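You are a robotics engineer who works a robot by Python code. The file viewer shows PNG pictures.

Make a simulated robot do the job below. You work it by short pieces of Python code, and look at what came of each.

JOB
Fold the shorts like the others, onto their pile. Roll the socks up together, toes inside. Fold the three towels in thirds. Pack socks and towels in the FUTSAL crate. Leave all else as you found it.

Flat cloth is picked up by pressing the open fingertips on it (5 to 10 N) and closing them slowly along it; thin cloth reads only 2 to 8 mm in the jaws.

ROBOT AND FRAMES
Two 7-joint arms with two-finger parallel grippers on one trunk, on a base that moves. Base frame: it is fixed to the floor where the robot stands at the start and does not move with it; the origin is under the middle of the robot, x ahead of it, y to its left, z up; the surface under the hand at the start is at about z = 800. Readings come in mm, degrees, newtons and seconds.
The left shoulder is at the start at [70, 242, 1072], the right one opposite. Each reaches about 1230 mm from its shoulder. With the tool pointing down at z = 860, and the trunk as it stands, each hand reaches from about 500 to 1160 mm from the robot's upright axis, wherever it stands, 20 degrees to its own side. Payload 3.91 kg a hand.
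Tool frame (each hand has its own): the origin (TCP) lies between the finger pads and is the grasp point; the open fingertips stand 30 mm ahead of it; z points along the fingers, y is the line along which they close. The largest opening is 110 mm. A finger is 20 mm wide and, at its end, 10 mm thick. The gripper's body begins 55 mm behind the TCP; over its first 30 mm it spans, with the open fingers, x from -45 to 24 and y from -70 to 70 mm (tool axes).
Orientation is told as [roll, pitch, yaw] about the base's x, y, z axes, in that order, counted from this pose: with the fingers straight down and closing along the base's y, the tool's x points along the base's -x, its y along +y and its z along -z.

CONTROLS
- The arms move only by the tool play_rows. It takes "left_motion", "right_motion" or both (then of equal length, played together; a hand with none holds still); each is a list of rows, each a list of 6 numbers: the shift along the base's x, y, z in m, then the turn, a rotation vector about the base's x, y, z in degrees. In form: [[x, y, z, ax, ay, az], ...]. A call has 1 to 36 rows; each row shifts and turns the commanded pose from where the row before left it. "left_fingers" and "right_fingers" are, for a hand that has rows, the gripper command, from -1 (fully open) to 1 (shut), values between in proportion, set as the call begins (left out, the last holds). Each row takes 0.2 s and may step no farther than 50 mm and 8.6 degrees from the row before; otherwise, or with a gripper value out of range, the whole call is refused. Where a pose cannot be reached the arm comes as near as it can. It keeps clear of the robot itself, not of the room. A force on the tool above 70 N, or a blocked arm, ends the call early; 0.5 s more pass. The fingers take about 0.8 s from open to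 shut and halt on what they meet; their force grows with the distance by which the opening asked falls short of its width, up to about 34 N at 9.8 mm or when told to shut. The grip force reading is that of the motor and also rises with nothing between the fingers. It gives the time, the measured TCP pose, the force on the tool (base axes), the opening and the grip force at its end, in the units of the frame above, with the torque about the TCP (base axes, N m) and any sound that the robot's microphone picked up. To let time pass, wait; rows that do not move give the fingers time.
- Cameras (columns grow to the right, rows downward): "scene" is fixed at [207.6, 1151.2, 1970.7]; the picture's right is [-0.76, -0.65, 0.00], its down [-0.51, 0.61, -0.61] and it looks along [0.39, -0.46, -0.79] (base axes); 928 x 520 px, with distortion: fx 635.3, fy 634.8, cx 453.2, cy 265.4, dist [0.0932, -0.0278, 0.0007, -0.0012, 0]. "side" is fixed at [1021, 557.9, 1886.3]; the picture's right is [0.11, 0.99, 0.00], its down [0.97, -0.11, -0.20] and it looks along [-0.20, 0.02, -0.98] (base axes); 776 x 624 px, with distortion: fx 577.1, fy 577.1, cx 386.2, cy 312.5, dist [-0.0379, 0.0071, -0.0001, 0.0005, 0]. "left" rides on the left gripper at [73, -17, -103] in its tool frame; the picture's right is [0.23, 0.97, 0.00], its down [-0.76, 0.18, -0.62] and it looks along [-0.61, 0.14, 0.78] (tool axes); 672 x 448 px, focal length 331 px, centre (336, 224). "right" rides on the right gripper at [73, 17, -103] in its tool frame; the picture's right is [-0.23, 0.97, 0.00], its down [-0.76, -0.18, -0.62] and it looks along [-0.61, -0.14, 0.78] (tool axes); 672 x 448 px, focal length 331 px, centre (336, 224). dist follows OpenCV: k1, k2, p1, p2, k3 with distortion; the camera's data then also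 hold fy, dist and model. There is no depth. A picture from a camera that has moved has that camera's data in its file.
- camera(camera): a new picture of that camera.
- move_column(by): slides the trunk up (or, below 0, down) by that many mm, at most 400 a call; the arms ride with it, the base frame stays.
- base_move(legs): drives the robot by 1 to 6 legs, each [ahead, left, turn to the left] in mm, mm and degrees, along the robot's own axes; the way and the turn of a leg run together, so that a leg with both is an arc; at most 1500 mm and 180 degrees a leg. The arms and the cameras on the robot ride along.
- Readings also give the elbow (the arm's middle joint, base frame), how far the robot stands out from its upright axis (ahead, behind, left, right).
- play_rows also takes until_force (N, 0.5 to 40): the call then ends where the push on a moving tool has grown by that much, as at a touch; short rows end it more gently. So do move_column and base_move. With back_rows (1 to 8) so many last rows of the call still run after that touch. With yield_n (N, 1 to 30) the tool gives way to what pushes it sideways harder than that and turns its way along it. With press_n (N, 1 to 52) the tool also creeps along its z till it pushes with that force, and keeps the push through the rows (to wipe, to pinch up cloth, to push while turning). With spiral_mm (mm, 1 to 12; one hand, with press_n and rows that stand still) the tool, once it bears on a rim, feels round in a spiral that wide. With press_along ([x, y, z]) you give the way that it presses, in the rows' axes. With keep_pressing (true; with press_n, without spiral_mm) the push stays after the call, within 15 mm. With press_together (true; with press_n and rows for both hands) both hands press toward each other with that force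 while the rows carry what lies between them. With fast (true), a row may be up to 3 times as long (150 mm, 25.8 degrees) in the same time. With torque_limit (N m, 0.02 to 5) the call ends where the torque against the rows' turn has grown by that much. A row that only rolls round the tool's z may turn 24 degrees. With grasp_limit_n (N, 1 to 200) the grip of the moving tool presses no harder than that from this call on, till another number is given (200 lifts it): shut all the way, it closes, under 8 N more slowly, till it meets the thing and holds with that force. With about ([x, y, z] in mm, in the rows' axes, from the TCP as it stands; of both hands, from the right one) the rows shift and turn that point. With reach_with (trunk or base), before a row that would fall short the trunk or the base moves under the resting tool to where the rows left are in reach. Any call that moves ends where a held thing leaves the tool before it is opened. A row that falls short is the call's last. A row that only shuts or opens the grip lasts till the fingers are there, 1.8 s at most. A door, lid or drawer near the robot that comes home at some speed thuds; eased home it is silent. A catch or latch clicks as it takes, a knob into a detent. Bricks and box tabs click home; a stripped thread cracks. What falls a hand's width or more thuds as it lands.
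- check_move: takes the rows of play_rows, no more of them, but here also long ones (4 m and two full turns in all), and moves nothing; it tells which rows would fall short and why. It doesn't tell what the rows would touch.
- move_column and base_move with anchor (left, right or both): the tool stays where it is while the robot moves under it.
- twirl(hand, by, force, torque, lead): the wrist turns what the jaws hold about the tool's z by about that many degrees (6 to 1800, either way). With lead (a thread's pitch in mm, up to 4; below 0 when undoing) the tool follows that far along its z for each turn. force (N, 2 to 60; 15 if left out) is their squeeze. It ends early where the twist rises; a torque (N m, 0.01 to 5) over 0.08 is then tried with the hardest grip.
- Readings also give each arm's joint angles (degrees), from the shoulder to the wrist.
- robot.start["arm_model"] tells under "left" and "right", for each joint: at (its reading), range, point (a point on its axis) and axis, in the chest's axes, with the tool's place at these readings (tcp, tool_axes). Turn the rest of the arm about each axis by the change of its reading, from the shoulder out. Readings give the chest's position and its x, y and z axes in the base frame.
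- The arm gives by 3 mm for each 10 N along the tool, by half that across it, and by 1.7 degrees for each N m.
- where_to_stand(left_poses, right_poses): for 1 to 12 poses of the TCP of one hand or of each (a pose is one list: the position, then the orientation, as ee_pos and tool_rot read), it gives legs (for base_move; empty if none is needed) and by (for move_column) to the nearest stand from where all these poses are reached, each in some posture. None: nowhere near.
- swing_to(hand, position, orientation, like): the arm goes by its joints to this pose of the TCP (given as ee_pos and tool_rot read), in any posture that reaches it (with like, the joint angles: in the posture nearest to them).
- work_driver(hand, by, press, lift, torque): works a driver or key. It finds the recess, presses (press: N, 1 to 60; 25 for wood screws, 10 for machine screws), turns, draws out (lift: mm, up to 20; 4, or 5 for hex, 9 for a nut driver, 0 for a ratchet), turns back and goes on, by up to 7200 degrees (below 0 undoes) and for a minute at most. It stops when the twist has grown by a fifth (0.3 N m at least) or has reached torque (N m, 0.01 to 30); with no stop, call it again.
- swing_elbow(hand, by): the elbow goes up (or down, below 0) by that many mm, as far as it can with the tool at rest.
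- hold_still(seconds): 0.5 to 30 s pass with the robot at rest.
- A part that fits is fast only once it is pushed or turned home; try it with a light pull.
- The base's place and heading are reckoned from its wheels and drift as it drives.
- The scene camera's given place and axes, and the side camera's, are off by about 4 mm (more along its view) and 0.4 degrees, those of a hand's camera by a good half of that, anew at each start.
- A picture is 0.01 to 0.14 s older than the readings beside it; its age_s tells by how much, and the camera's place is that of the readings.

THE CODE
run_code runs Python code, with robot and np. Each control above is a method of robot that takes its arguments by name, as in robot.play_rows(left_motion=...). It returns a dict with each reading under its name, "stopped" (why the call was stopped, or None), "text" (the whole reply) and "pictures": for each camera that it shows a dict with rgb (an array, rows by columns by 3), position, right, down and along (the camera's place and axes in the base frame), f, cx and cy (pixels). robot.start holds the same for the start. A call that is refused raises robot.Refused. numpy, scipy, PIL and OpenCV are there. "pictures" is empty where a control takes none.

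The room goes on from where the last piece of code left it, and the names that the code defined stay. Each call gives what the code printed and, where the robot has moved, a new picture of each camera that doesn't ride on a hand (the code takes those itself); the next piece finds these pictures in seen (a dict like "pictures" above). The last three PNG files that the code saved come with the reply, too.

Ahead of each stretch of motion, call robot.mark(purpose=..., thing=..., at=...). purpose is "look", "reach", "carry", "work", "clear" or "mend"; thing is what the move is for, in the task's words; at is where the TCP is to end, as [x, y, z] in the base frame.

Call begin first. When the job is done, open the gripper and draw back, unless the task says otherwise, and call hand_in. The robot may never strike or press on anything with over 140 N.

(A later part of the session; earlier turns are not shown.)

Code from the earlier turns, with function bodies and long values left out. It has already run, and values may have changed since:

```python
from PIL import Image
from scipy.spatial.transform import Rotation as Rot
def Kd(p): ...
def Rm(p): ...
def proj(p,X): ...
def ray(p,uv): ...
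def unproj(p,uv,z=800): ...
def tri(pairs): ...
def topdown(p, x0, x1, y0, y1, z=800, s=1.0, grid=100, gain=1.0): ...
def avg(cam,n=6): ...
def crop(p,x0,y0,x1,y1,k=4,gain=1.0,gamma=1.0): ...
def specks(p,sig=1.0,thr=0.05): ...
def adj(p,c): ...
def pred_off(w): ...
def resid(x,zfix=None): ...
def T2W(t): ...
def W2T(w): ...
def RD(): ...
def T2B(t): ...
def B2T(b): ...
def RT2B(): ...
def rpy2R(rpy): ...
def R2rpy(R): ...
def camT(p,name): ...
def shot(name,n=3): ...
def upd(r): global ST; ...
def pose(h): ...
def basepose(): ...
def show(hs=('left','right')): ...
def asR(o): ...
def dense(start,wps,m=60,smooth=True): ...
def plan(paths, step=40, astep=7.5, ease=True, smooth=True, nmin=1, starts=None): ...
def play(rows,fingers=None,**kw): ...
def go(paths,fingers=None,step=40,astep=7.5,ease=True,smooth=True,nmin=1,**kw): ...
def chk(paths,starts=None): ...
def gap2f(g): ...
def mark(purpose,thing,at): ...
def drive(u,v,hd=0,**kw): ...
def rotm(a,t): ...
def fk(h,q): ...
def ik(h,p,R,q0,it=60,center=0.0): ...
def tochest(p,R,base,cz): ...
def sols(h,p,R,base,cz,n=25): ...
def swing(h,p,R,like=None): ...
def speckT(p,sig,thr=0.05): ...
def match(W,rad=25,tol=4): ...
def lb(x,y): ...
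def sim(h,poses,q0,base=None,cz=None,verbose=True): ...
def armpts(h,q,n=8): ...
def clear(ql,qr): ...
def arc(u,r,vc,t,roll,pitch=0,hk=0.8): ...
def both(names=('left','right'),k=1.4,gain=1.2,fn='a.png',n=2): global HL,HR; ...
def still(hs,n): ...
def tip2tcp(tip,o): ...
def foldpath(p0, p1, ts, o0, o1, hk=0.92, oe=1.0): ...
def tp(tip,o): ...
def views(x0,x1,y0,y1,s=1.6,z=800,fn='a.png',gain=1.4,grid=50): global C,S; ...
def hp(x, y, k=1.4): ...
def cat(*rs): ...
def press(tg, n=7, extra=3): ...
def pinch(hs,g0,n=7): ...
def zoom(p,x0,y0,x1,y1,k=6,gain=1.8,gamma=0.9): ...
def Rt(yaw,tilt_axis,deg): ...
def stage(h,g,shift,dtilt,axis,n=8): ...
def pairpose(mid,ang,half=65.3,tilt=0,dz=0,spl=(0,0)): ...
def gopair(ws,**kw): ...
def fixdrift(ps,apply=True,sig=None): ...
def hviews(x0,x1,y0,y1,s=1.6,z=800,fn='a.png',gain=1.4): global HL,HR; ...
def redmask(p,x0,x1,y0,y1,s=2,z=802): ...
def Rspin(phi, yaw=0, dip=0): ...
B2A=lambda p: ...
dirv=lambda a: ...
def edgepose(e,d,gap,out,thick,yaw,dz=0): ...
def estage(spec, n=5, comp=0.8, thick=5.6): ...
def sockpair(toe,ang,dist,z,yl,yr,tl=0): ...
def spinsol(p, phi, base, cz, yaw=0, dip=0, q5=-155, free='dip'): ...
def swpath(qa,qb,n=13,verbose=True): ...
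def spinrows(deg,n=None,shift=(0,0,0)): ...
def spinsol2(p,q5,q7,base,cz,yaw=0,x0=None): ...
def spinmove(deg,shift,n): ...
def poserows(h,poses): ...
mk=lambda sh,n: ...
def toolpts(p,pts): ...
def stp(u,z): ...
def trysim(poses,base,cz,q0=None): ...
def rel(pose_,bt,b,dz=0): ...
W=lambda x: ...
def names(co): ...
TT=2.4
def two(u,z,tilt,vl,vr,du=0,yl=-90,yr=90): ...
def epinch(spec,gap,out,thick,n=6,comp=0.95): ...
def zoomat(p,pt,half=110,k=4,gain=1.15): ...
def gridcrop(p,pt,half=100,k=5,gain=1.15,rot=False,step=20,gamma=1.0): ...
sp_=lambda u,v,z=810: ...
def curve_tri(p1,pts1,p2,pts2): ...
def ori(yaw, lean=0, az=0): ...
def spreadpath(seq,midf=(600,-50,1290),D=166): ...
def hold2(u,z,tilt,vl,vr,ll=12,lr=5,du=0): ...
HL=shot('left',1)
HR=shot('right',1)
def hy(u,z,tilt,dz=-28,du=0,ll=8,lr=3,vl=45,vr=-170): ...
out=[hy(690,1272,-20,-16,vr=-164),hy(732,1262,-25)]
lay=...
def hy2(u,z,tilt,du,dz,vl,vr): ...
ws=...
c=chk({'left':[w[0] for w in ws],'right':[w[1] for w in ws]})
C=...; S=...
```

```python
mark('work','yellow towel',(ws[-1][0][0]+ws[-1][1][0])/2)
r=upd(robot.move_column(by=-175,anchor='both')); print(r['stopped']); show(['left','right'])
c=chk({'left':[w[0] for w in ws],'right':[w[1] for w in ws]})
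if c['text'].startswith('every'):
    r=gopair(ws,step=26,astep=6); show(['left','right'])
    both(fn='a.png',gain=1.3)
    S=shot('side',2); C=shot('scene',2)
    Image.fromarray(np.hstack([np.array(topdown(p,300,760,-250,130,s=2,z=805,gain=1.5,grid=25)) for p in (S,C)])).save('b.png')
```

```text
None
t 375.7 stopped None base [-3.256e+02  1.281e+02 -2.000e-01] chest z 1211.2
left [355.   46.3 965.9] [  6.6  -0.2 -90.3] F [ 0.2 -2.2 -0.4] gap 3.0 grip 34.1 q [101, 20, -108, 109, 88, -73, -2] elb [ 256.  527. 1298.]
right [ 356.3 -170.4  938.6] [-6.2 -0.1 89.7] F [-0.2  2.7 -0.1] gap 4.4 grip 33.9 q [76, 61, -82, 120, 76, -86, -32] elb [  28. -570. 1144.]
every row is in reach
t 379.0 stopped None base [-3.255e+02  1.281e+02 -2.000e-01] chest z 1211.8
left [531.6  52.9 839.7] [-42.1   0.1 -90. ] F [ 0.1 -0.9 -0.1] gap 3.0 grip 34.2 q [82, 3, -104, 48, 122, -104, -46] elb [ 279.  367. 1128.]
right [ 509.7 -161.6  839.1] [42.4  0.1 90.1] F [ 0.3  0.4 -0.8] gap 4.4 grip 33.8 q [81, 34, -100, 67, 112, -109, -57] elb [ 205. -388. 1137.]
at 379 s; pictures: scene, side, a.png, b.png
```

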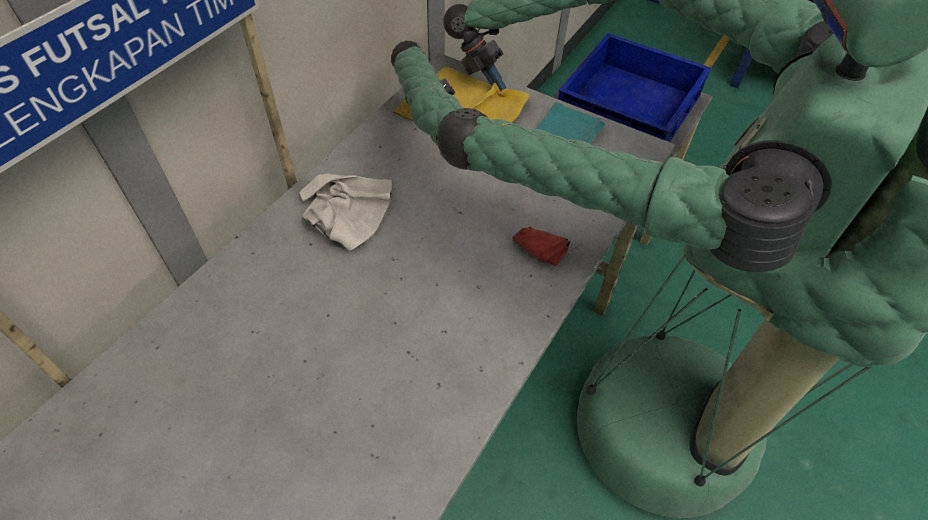

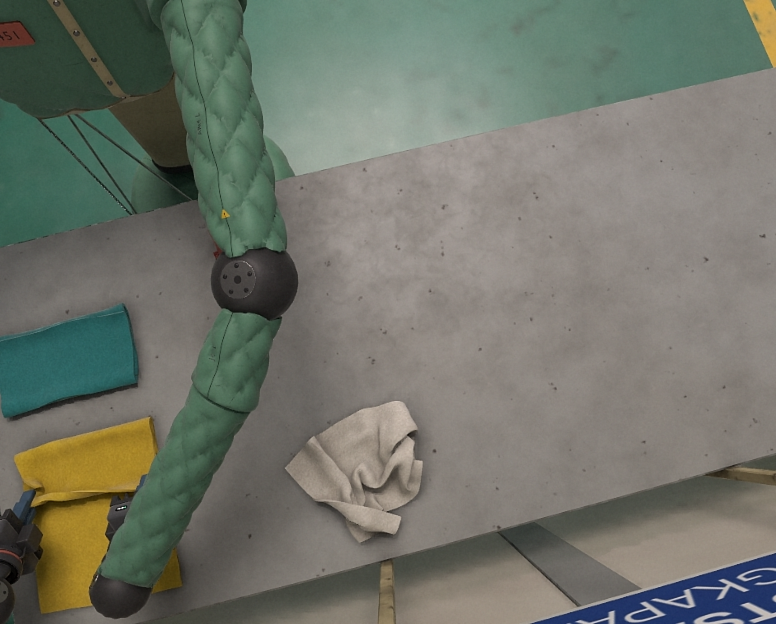

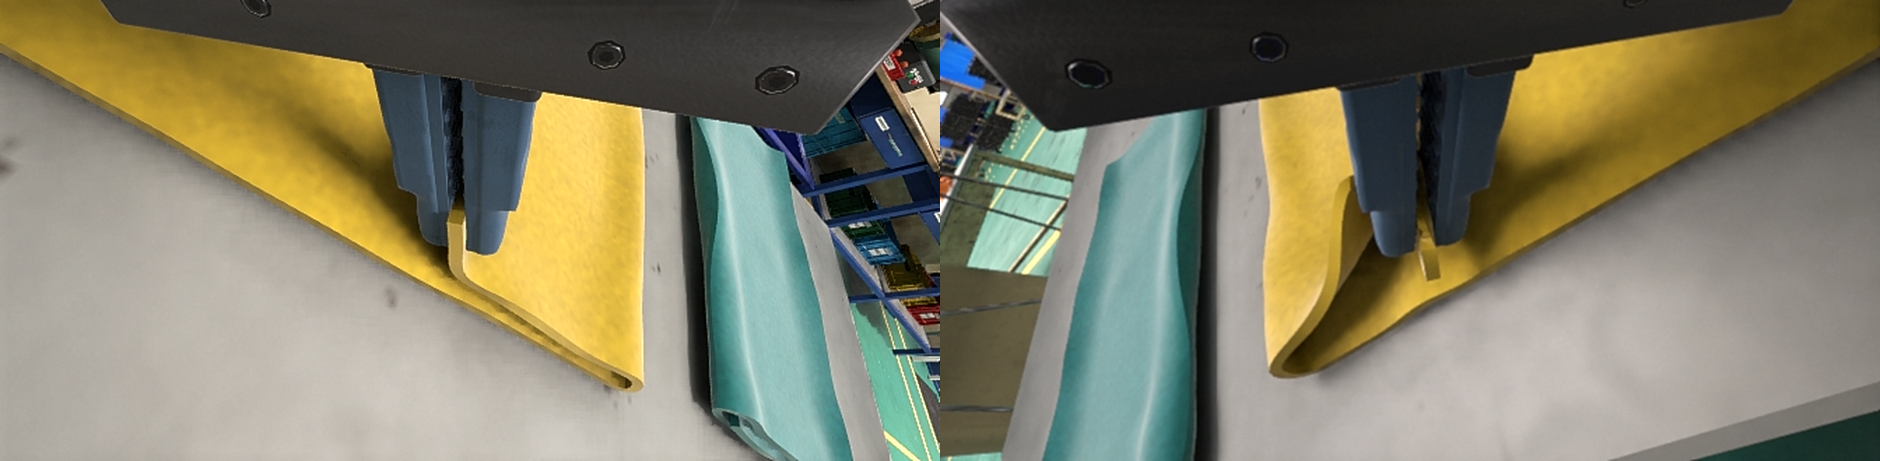

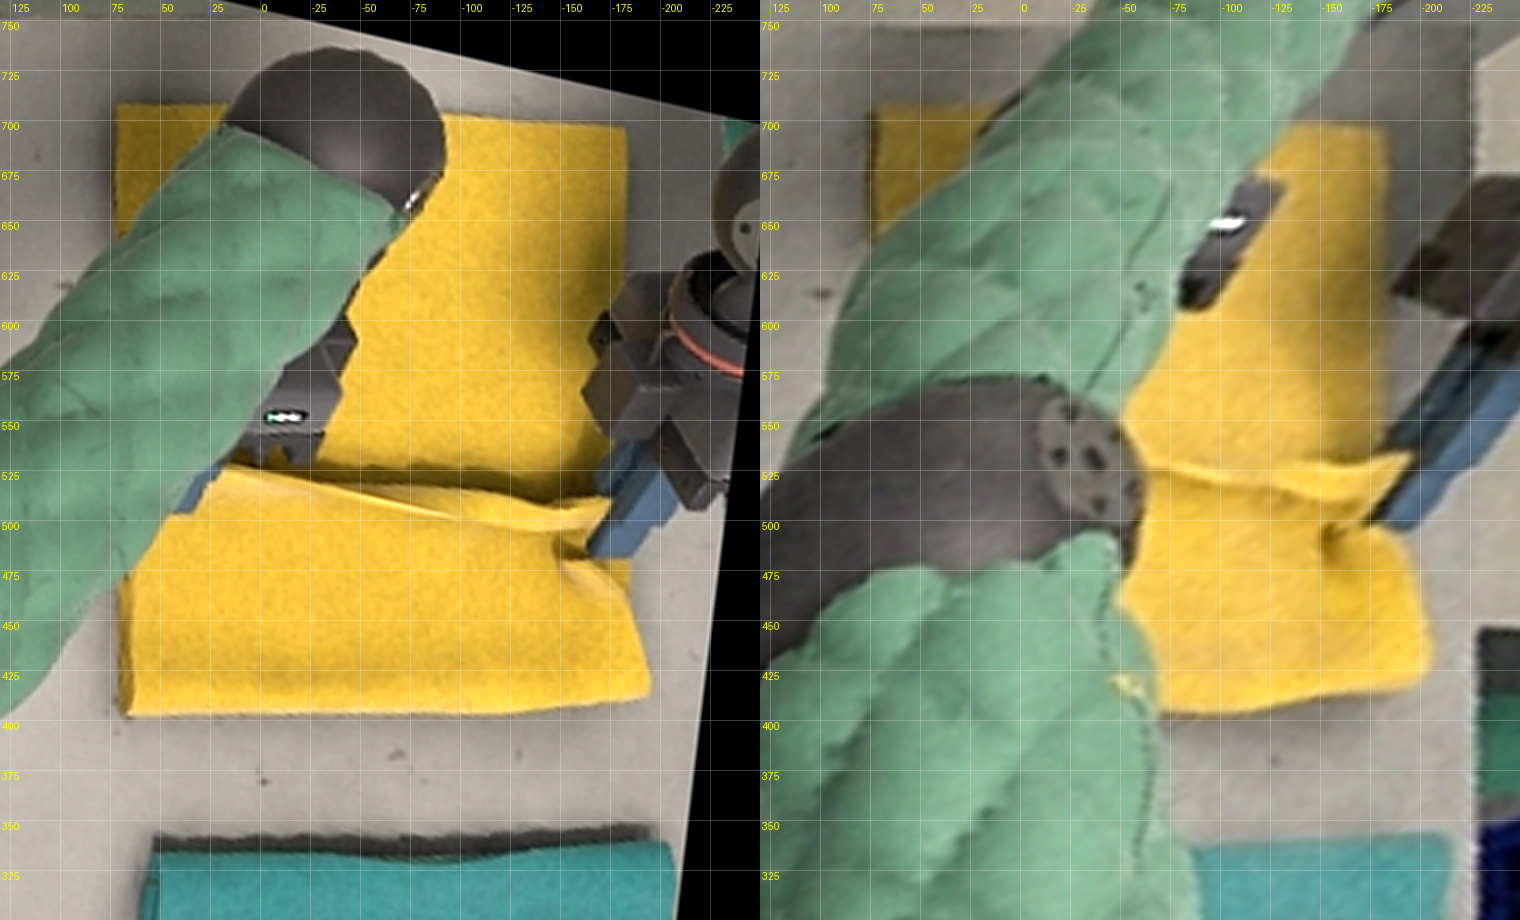

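```python
mark('clear','yellow towel',[570,-55,875])
PLs=[hy2(513,820,42,-23,1,53,-161),hy2(519,825,42,-23,1,53,-162),hy2(531,832,38,-23,1,53,-163),hy2(551,843,31,-20,1,53,-164)]
r=play({'left':poserows('left',[w[0] for w in PLs]),'right':poserows('right',[w[1] for w in PLs])},{'left':gap2f(38),'right':gap2f(38)})
show(['left','right'])
both(fn='a.png',gain=1.2)
S=shot('side',2); C=shot('scene',2)
Image.fromarray(np.hstack([np.array(topdown(p,350,760,-250,130,s=2,z=805,gain=1.4,grid=25)) for p in (S,C)])).save('b.png')
```

```text
t 380.9 stopped None base [-3.255e+02  1.281e+02 -2.000e-01] chest z 1208.4
left [565.4  52.5 869.1] [-31.4  -0.1 -90. ] F [-0.2 -0.2 -0.1] gap 37.7 grip 0.1 q [85, 4, -103, 50, 117, -98, -46] elb [ 283.  375. 1157.]
right [ 546.2 -164.4  870.1] [30.9  0.  90. ] F [ 0.2 -0.5 -0.8] gap 38.5 grip 0.1 q [85, 35, -100, 68, 107, -102, -57] elb [ 204. -396. 1161.]
at 381 s; pictures: scene, side, a.png, b.png
```

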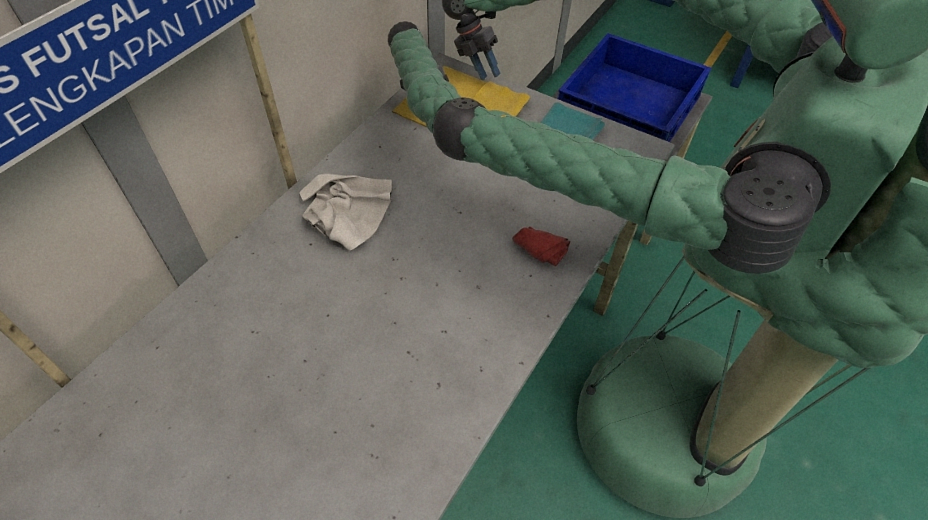

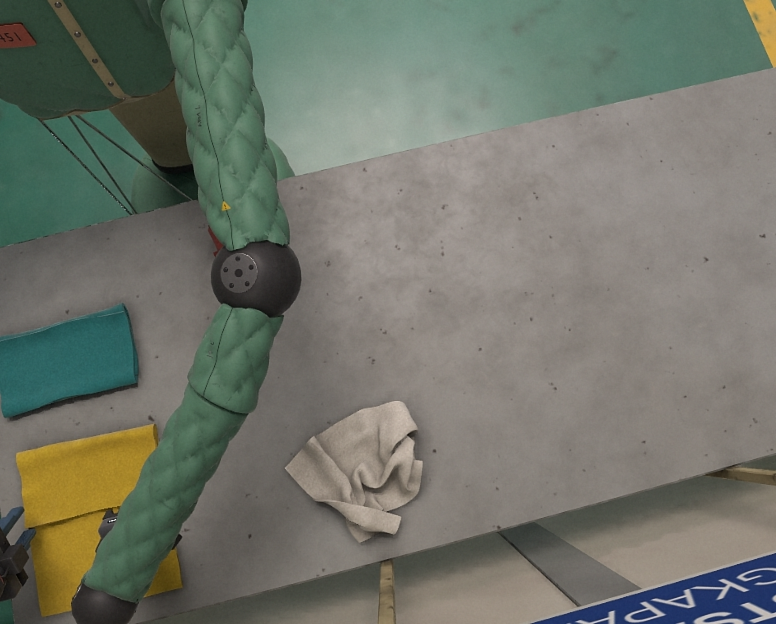

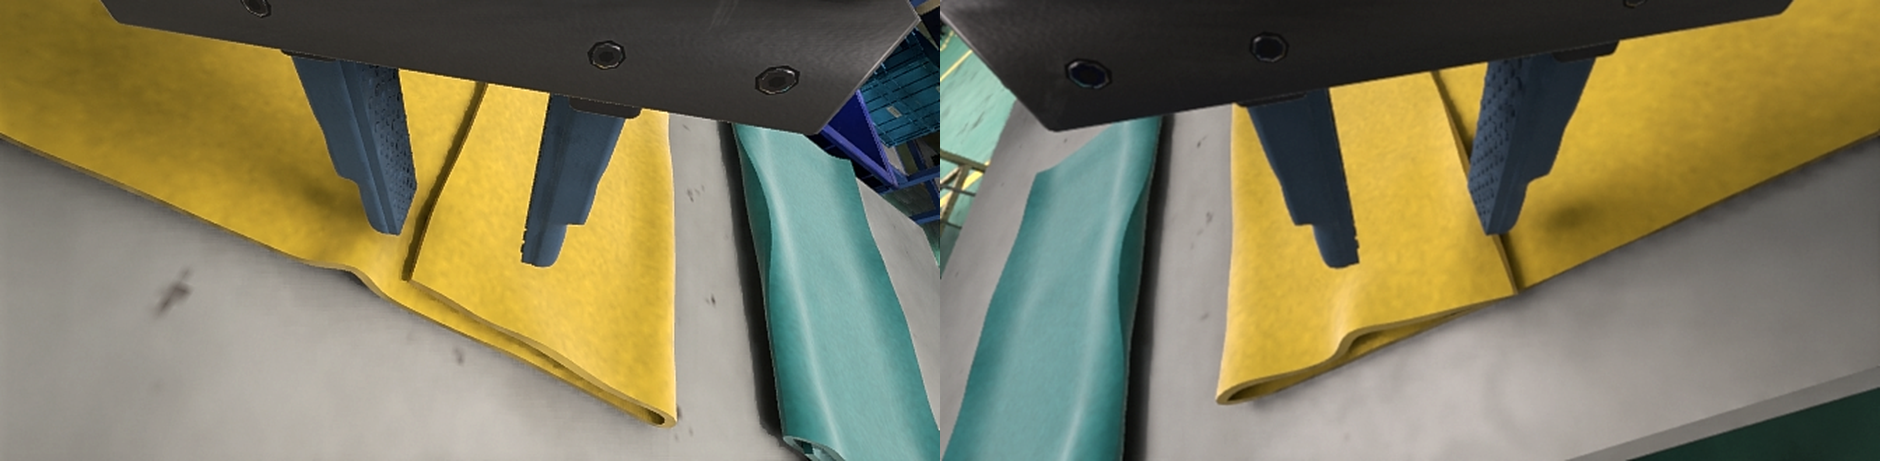

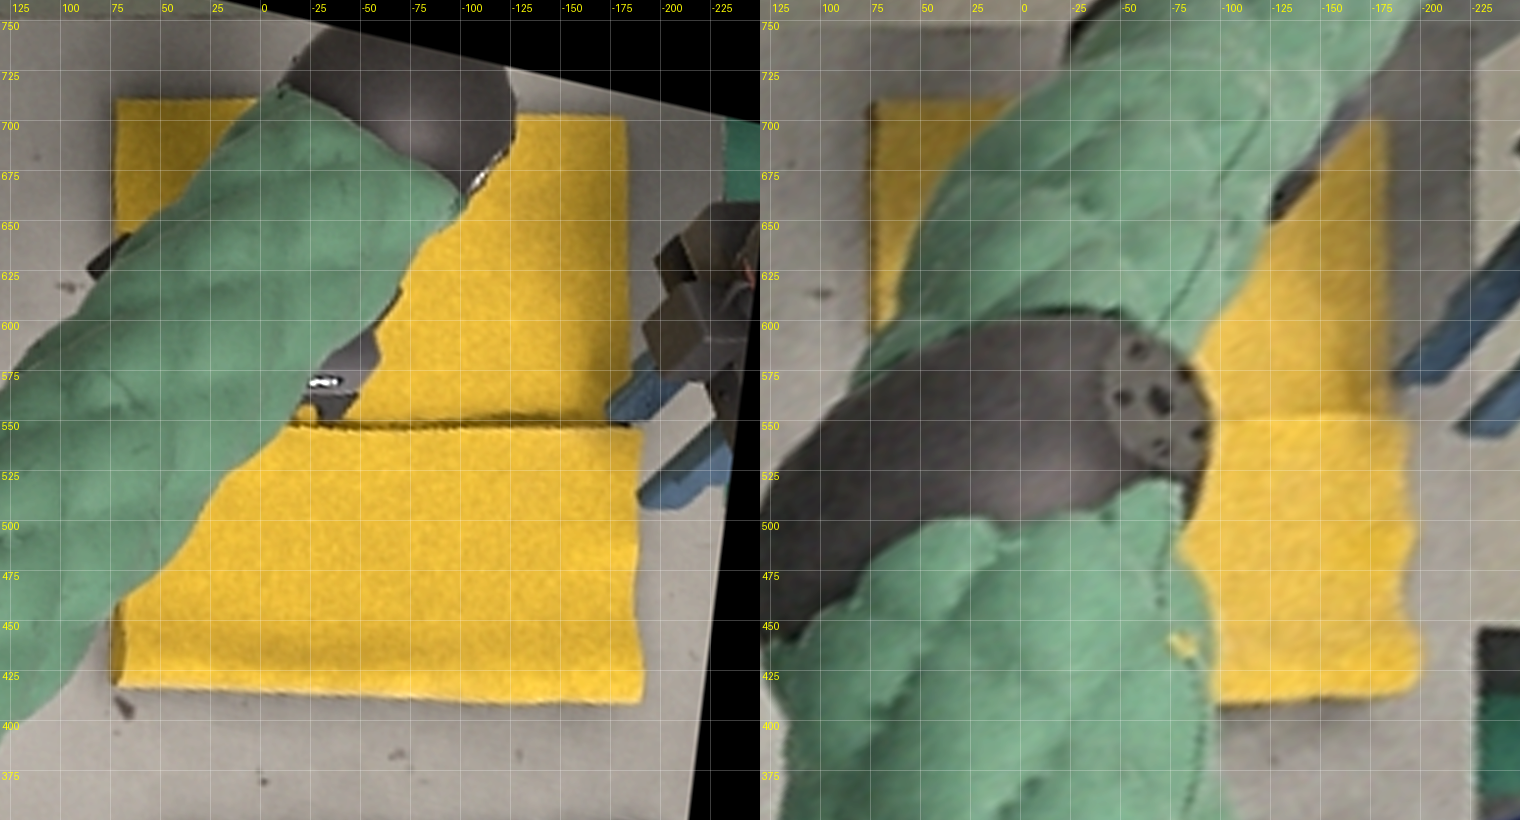

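```python
eL=np.array([711,56.]); eR=np.array([704,-167.]); dF2=dirv(-2)
hl=edgepose(eL,dF2,38,5,TT,-92,24); hr=edgepose(eR,dF2,38,5,TT,88,24)
mark('reach','yellow towel',(hl[0]+hr[0])/2-[0,0,24])
m=hy2(630,852,14,-12,0,55,-166)
c=chk({'left':[m[0],hl,edgepose(eL,dF2,38,5,TT,-92,-2)],'right':[m[1],hr,edgepose(eR,dF2,38,5,TT,88,-2)]})
if c['text'].startswith('every'):
    r=go({'left':[m[0],hl],'right':[m[1],hr]},step=40); show(['left','right'])
both(fn='a.png',gain=1.2)
Image.fromarray(np.hstack([np.array(topdown(HL,520,760,-20,130,s=4,z=803,gain=1.1,grid=10)),np.array(topdown(HR,520,760,-250,-100,s=4,z=803,gain=1.1,grid=10))])).save('b.png')
```

```text
every row is in reach
t 382.5 stopped None base [-3.256e+02  1.281e+02 -2.000e-01] chest z 1210.3
left [698.2  57.  854.4] [ -3.2   0.3 -91.9] F [ 0.2 -0.1  0.2] gap 37.7 grip 0.0 q [86, -2, -107, 36, 103, -79, -56] elb [ 282.  321. 1164.]
right [ 691.7 -167.5  854.3] [ 3.3 -0.2 87.9] F [-0.  -0.1 -0.4] gap 38.5 grip 0.0 q [84, 29, -98, 54, 94, -81, -63] elb [ 231. -344. 1158.]
at 382 s; pictures: scene, side, a.png, b.png
```

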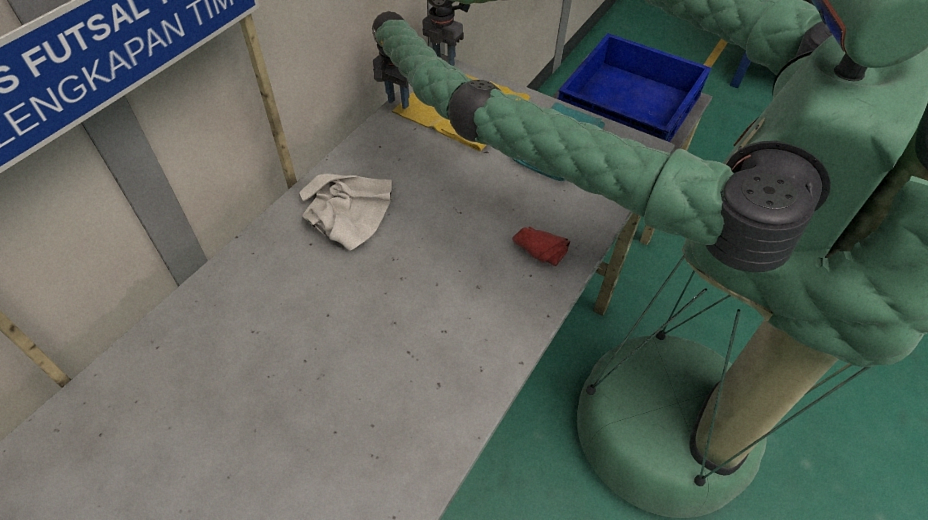

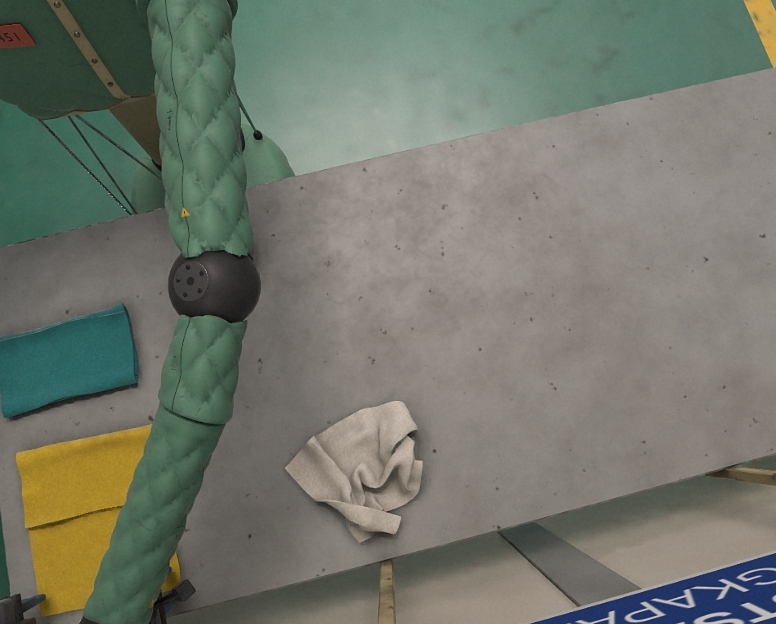

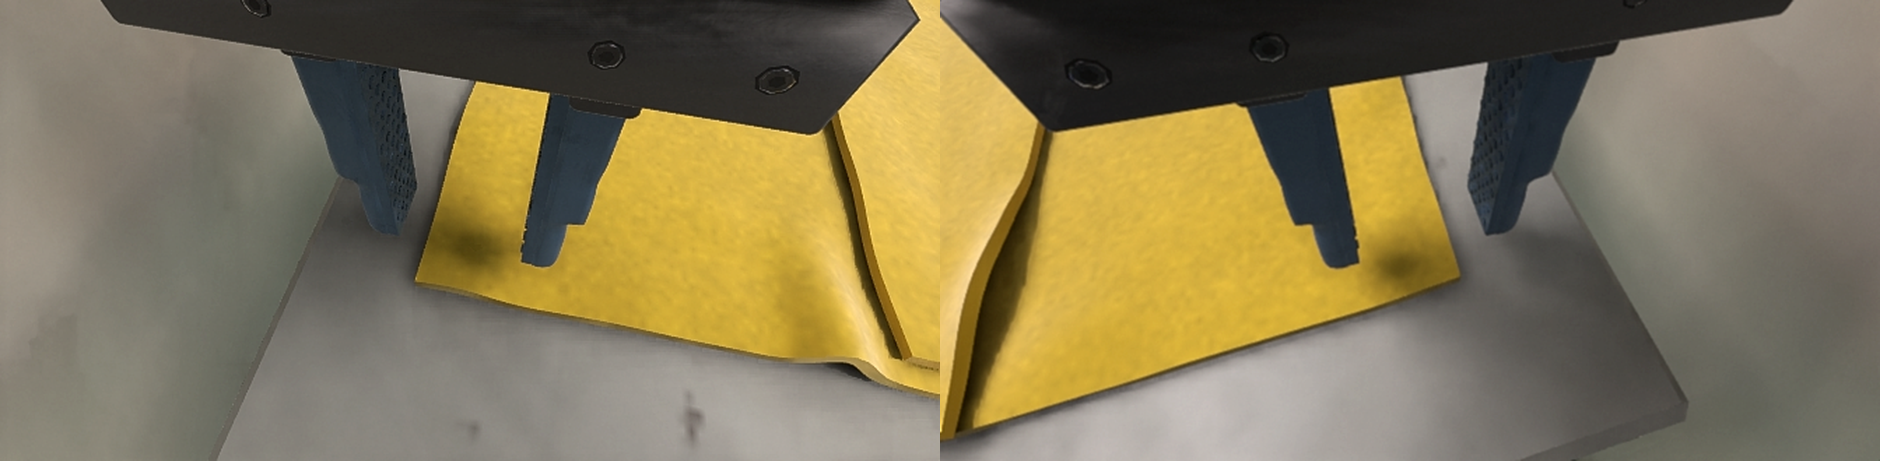

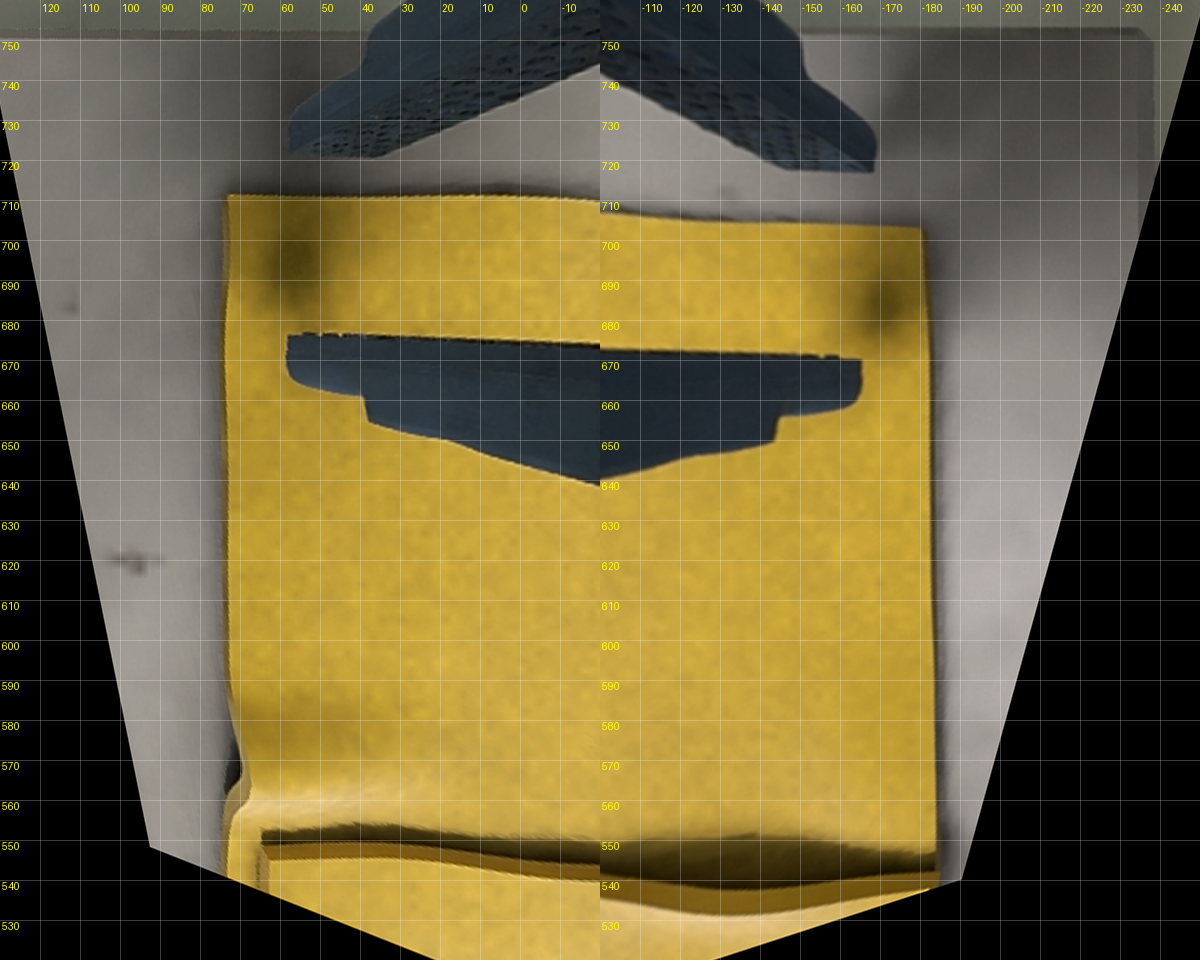

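```python
eL=np.array([711,57.]); eR=np.array([703.5,-165.5])
mark('reach','yellow towel',[695,-55,831])
r=epinch({'left':(eL,dirv(-1),-91),'right':(eR,dF2,88)},38,5,2.8)
both(fn='c.png',gain=1.2)
S=shot('side',2); topdown(S,350,760,-250,130,s=2,z=807,gain=1.4,grid=25).save('b.png')
for h in ('left','right'):
    p,R=pose(h); print(h,(p+R[:,2]*30).round(1))
```

```text
t 383.8 stopped None base [-3.256e+02  1.281e+02 -2.000e-01] chest z 1210.3
left [698.7  56.6 832.3] [ -3.6   0.2 -91.1] F [-0.8 -0.6  7.6] gap 38.1 grip 0.5 q [84, -3, -106, 32, 102, -79, -57] elb [ 277.  304. 1144.]
right [ 691.2 -163.9  831.7] [ 3.5  0.  88. ] F [-1.1 -1.2  9.1] gap 38.5 grip 0.5 q [83, 28, -98, 52, 93, -80, -63] elb [ 234. -333. 1143.]
t 386.3 stopped None base [-3.256e+02  1.281e+02 -2.000e-01] chest z 1210.4
left [686.6  56.5 833.3] [ -4.4  -0.1 -91. ] F [ 0.2 -1.1  7.2] gap 4.4 grip 34.0 q [84, -1, -106, 36, 102, -79, -54] elb [ 280.  323. 1148.]
right [ 679.1 -162.9  833.3] [ 3.9  0.1 88.2] F [-1.5  0.1  7.9] gap 4.4 grip 34.0 q [83, 29, -97, 56, 92, -80, -62] elb [ 228. -346. 1144.]
left [684.3  56.5 803.4]
right [ 677.1 -162.9  803.4]
at 386 s; pictures: scene, side, c.png, b.png
```

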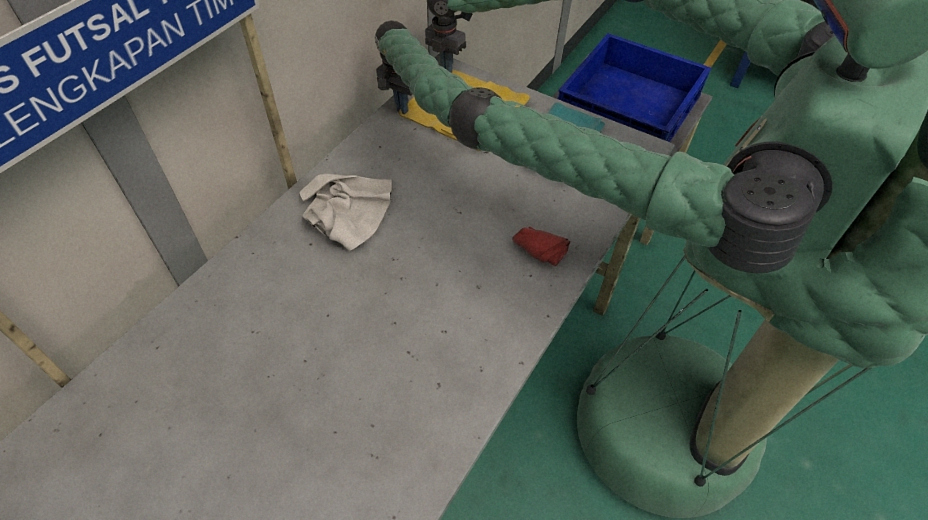

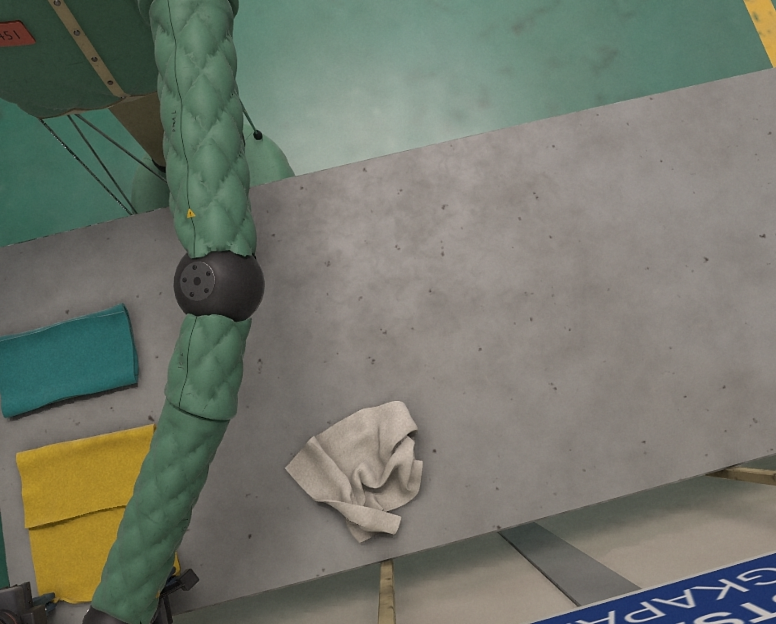

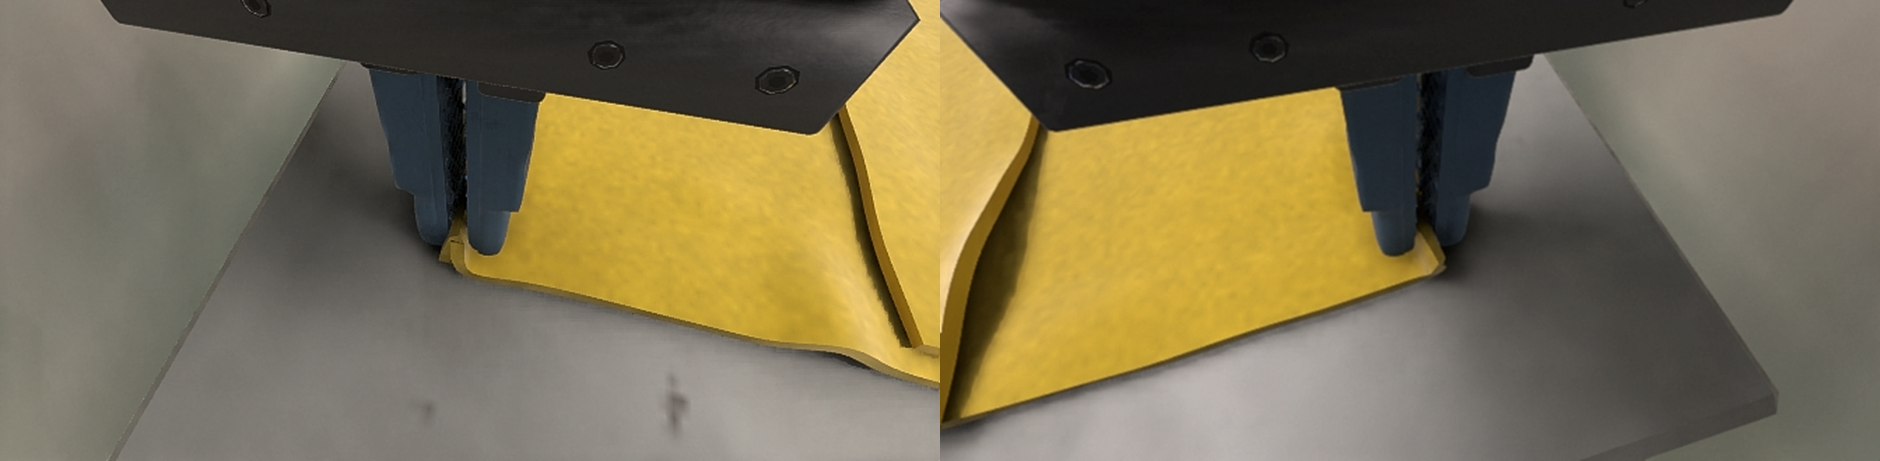

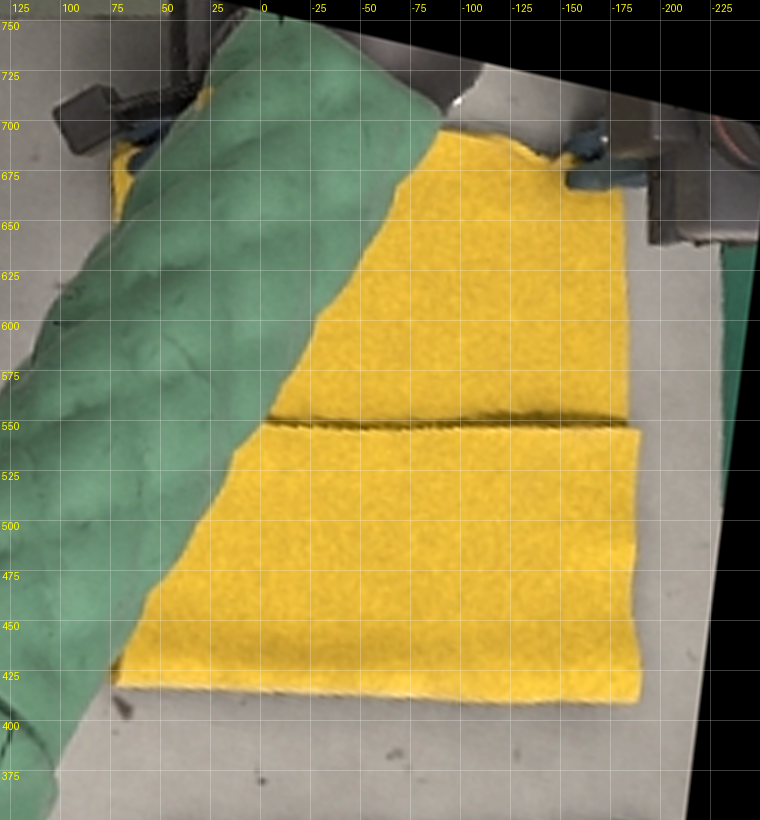

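```python
def fold2(u0,u1,vl0,vr0,vl1,vr1,du0,du1,z1=825,yl=-90,yr=90,sg=-1):
    out=[]
    for f,hf,tl in ((0.11,0.38,5),(0.33,0.86,12),(0.56,1.0,22),(0.81,0.64,34),(1,None,42)):
        H=abs(u1-u0)*0.465
        out.append(two(u0+(u1-u0)*f,z1 if hf is None else 800+H*hf,sg*tl,vl0+(vl1-vl0)*f,vr0+(vr1-vr0)*f,du0+(du1-du0)*f,yl,yr))
    return out
ws=fold2(680.7,454,56.5,-163,54.5,-167,3.6,4,yl=-91,yr=88.5)
c=chk({'left':[w[0] for w in ws],'right':[w[1] for w in ws]})
if c['text'].startswith('every'):
    mark('work','yellow towel',(ws[-1][0][0]+ws[-1][1][0])/2)
    r=gopair(ws,step=28,astep=6); show(['left','right'])
both(fn='a.png',gain=1.2)
S=shot('side',2); topdown(S,350,660,-250,130,s=2,z=810,gain=1.4,grid=25).save('b.png')
```

```text
every row is in reach
t 389.4 stopped None base [-3.255e+02  1.281e+02 -2.000e-01] chest z 1207.4
left [438.2  55.1 845.3] [ 42.    0.7 -91. ] F [ 0.  -2.   0.3] gap 4.1 grip 34.2 q [97, 16, -122, 108, 40, -68, 21] elb [ 271.  487. 1250.]
right [ 429.5 -167.3  843.9] [-41.5  -1.4  88.8] F [-1.3  2.3 -0.1] gap 4.1 grip 34.2 q [78, 61, -101, 119, 31, -59, -9] elb [  32. -567. 1140.]
at 389 s; pictures: scene, side, a.png, b.png
```

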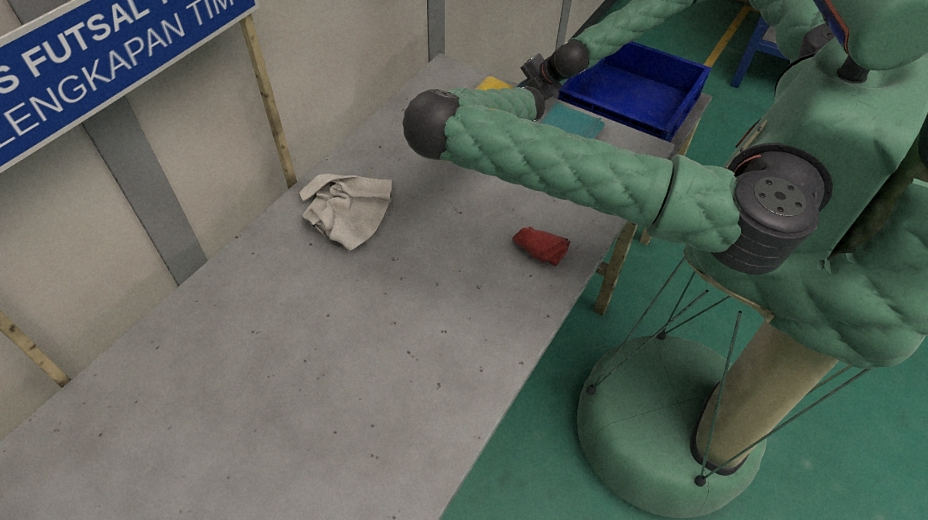

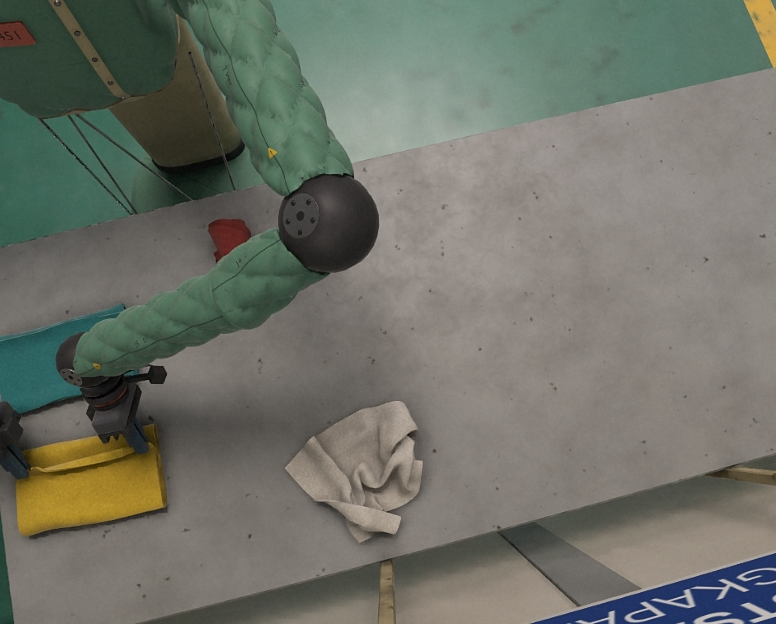

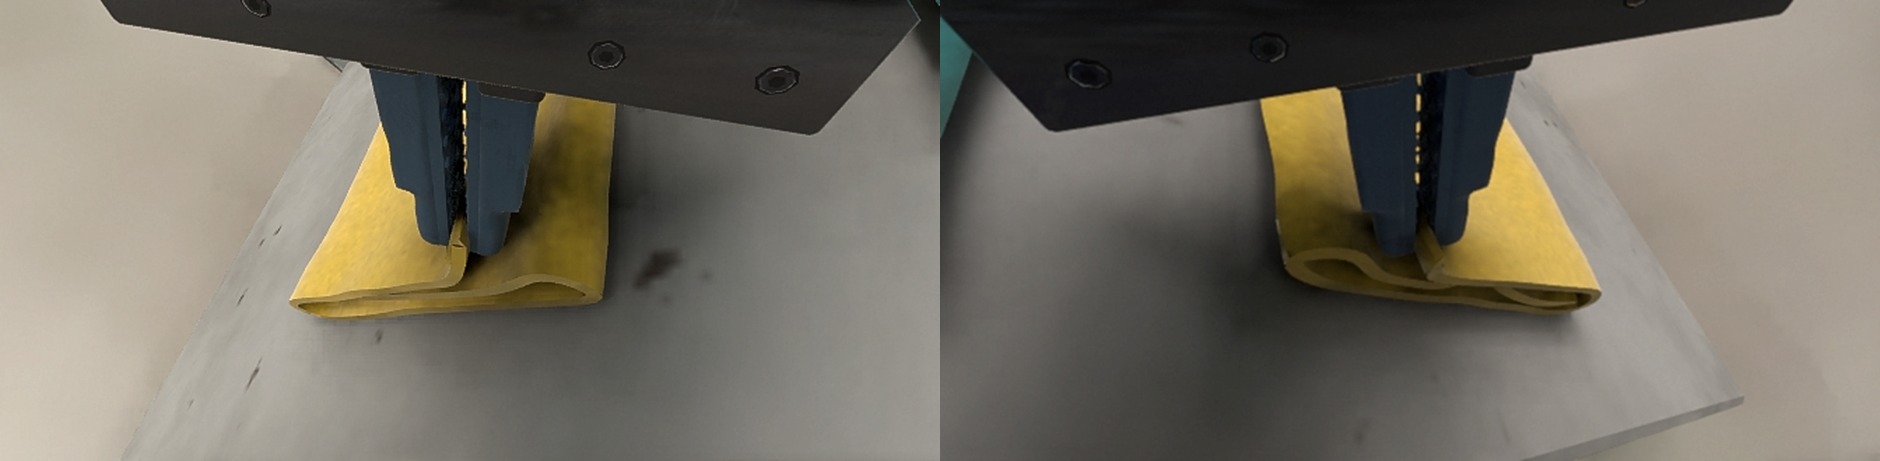

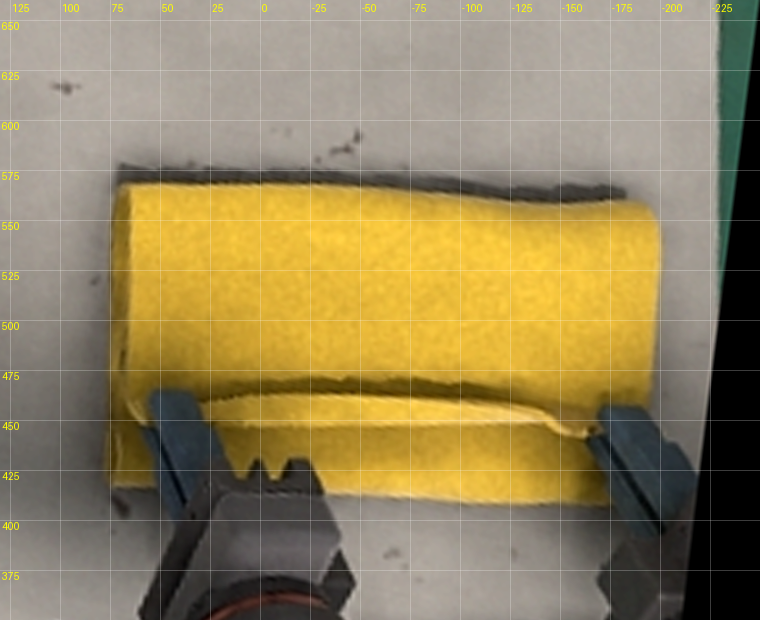

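```python
mark('clear','yellow towel',[400,-55,900])
PLs=[two(453,831,-42,54.5,-167,4,-91,88.5),two(447,839,-42,54.5,-167,4,-91,88.5),two(436,849,-39,54.5,-167,4,-91,88.5),two(420,865,-33,54.5,-167,4,-91,88.5)]
r=play({'left':poserows('left',[w[0] for w in PLs]),'right':poserows('right',[w[1] for w in PLs])},{'left':gap2f(38),'right':gap2f(38)})
both(fn='c.png',gain=1.2)
eW=np.array([566,300.]); dW=dirv(-59)
hr=edgepose(eW,dW,38,5,TT,31,45)
hl=tp([690,462,880],ori(-118,0))
m=two(450,925,-18,170,-70,10,-98,72)
m2=(tp([590,360,940],ori(-110,8,180)),tp([510,160,905],ori(48,8,180)))
c=chk({'left':[m[0],m2[0],hl],'right':[m[1],m2[1],hr]})
if c['text'].startswith('every'):
    mark('reach','white towel',[622,382,835])
    r=go({'left':[m[0],m2[0],hl],'right':[m[1],m2[1],hr]},{'left':gap2f(52)},step=45,astep=8); show(['left','right'])
both(fn='a.png',gain=1.1)
S=shot('side',2); topdown(S,150,620,-250,130,s=2,z=812,gain=1.4,grid=25).save('b.png')
```

```text
every row is in reach
t 395.8 stopped None base [-3.255e+02  1.282e+02 -2.000e-01] chest z 1208.1
left [690.9 460.8 911.1] [   0.3    0.  -117.9] F [0.1 0.5 0.5] gap 52.2 grip 0.1 q [96, 32, -115, 59, 106, -73, -93] elb [ 222.  625. 1243.]
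right [560.1 309.8 876. ] [ 3.4  0.2 31. ] F [-0.1 -0.3 -1. ] gap 38.1 grip 0.1 q [81, 4, -90, 65, 84, -84, 30] elb [ 278. -119. 1121.]
at 396 s; pictures: scene, side, c.png, a.png, b.png
```

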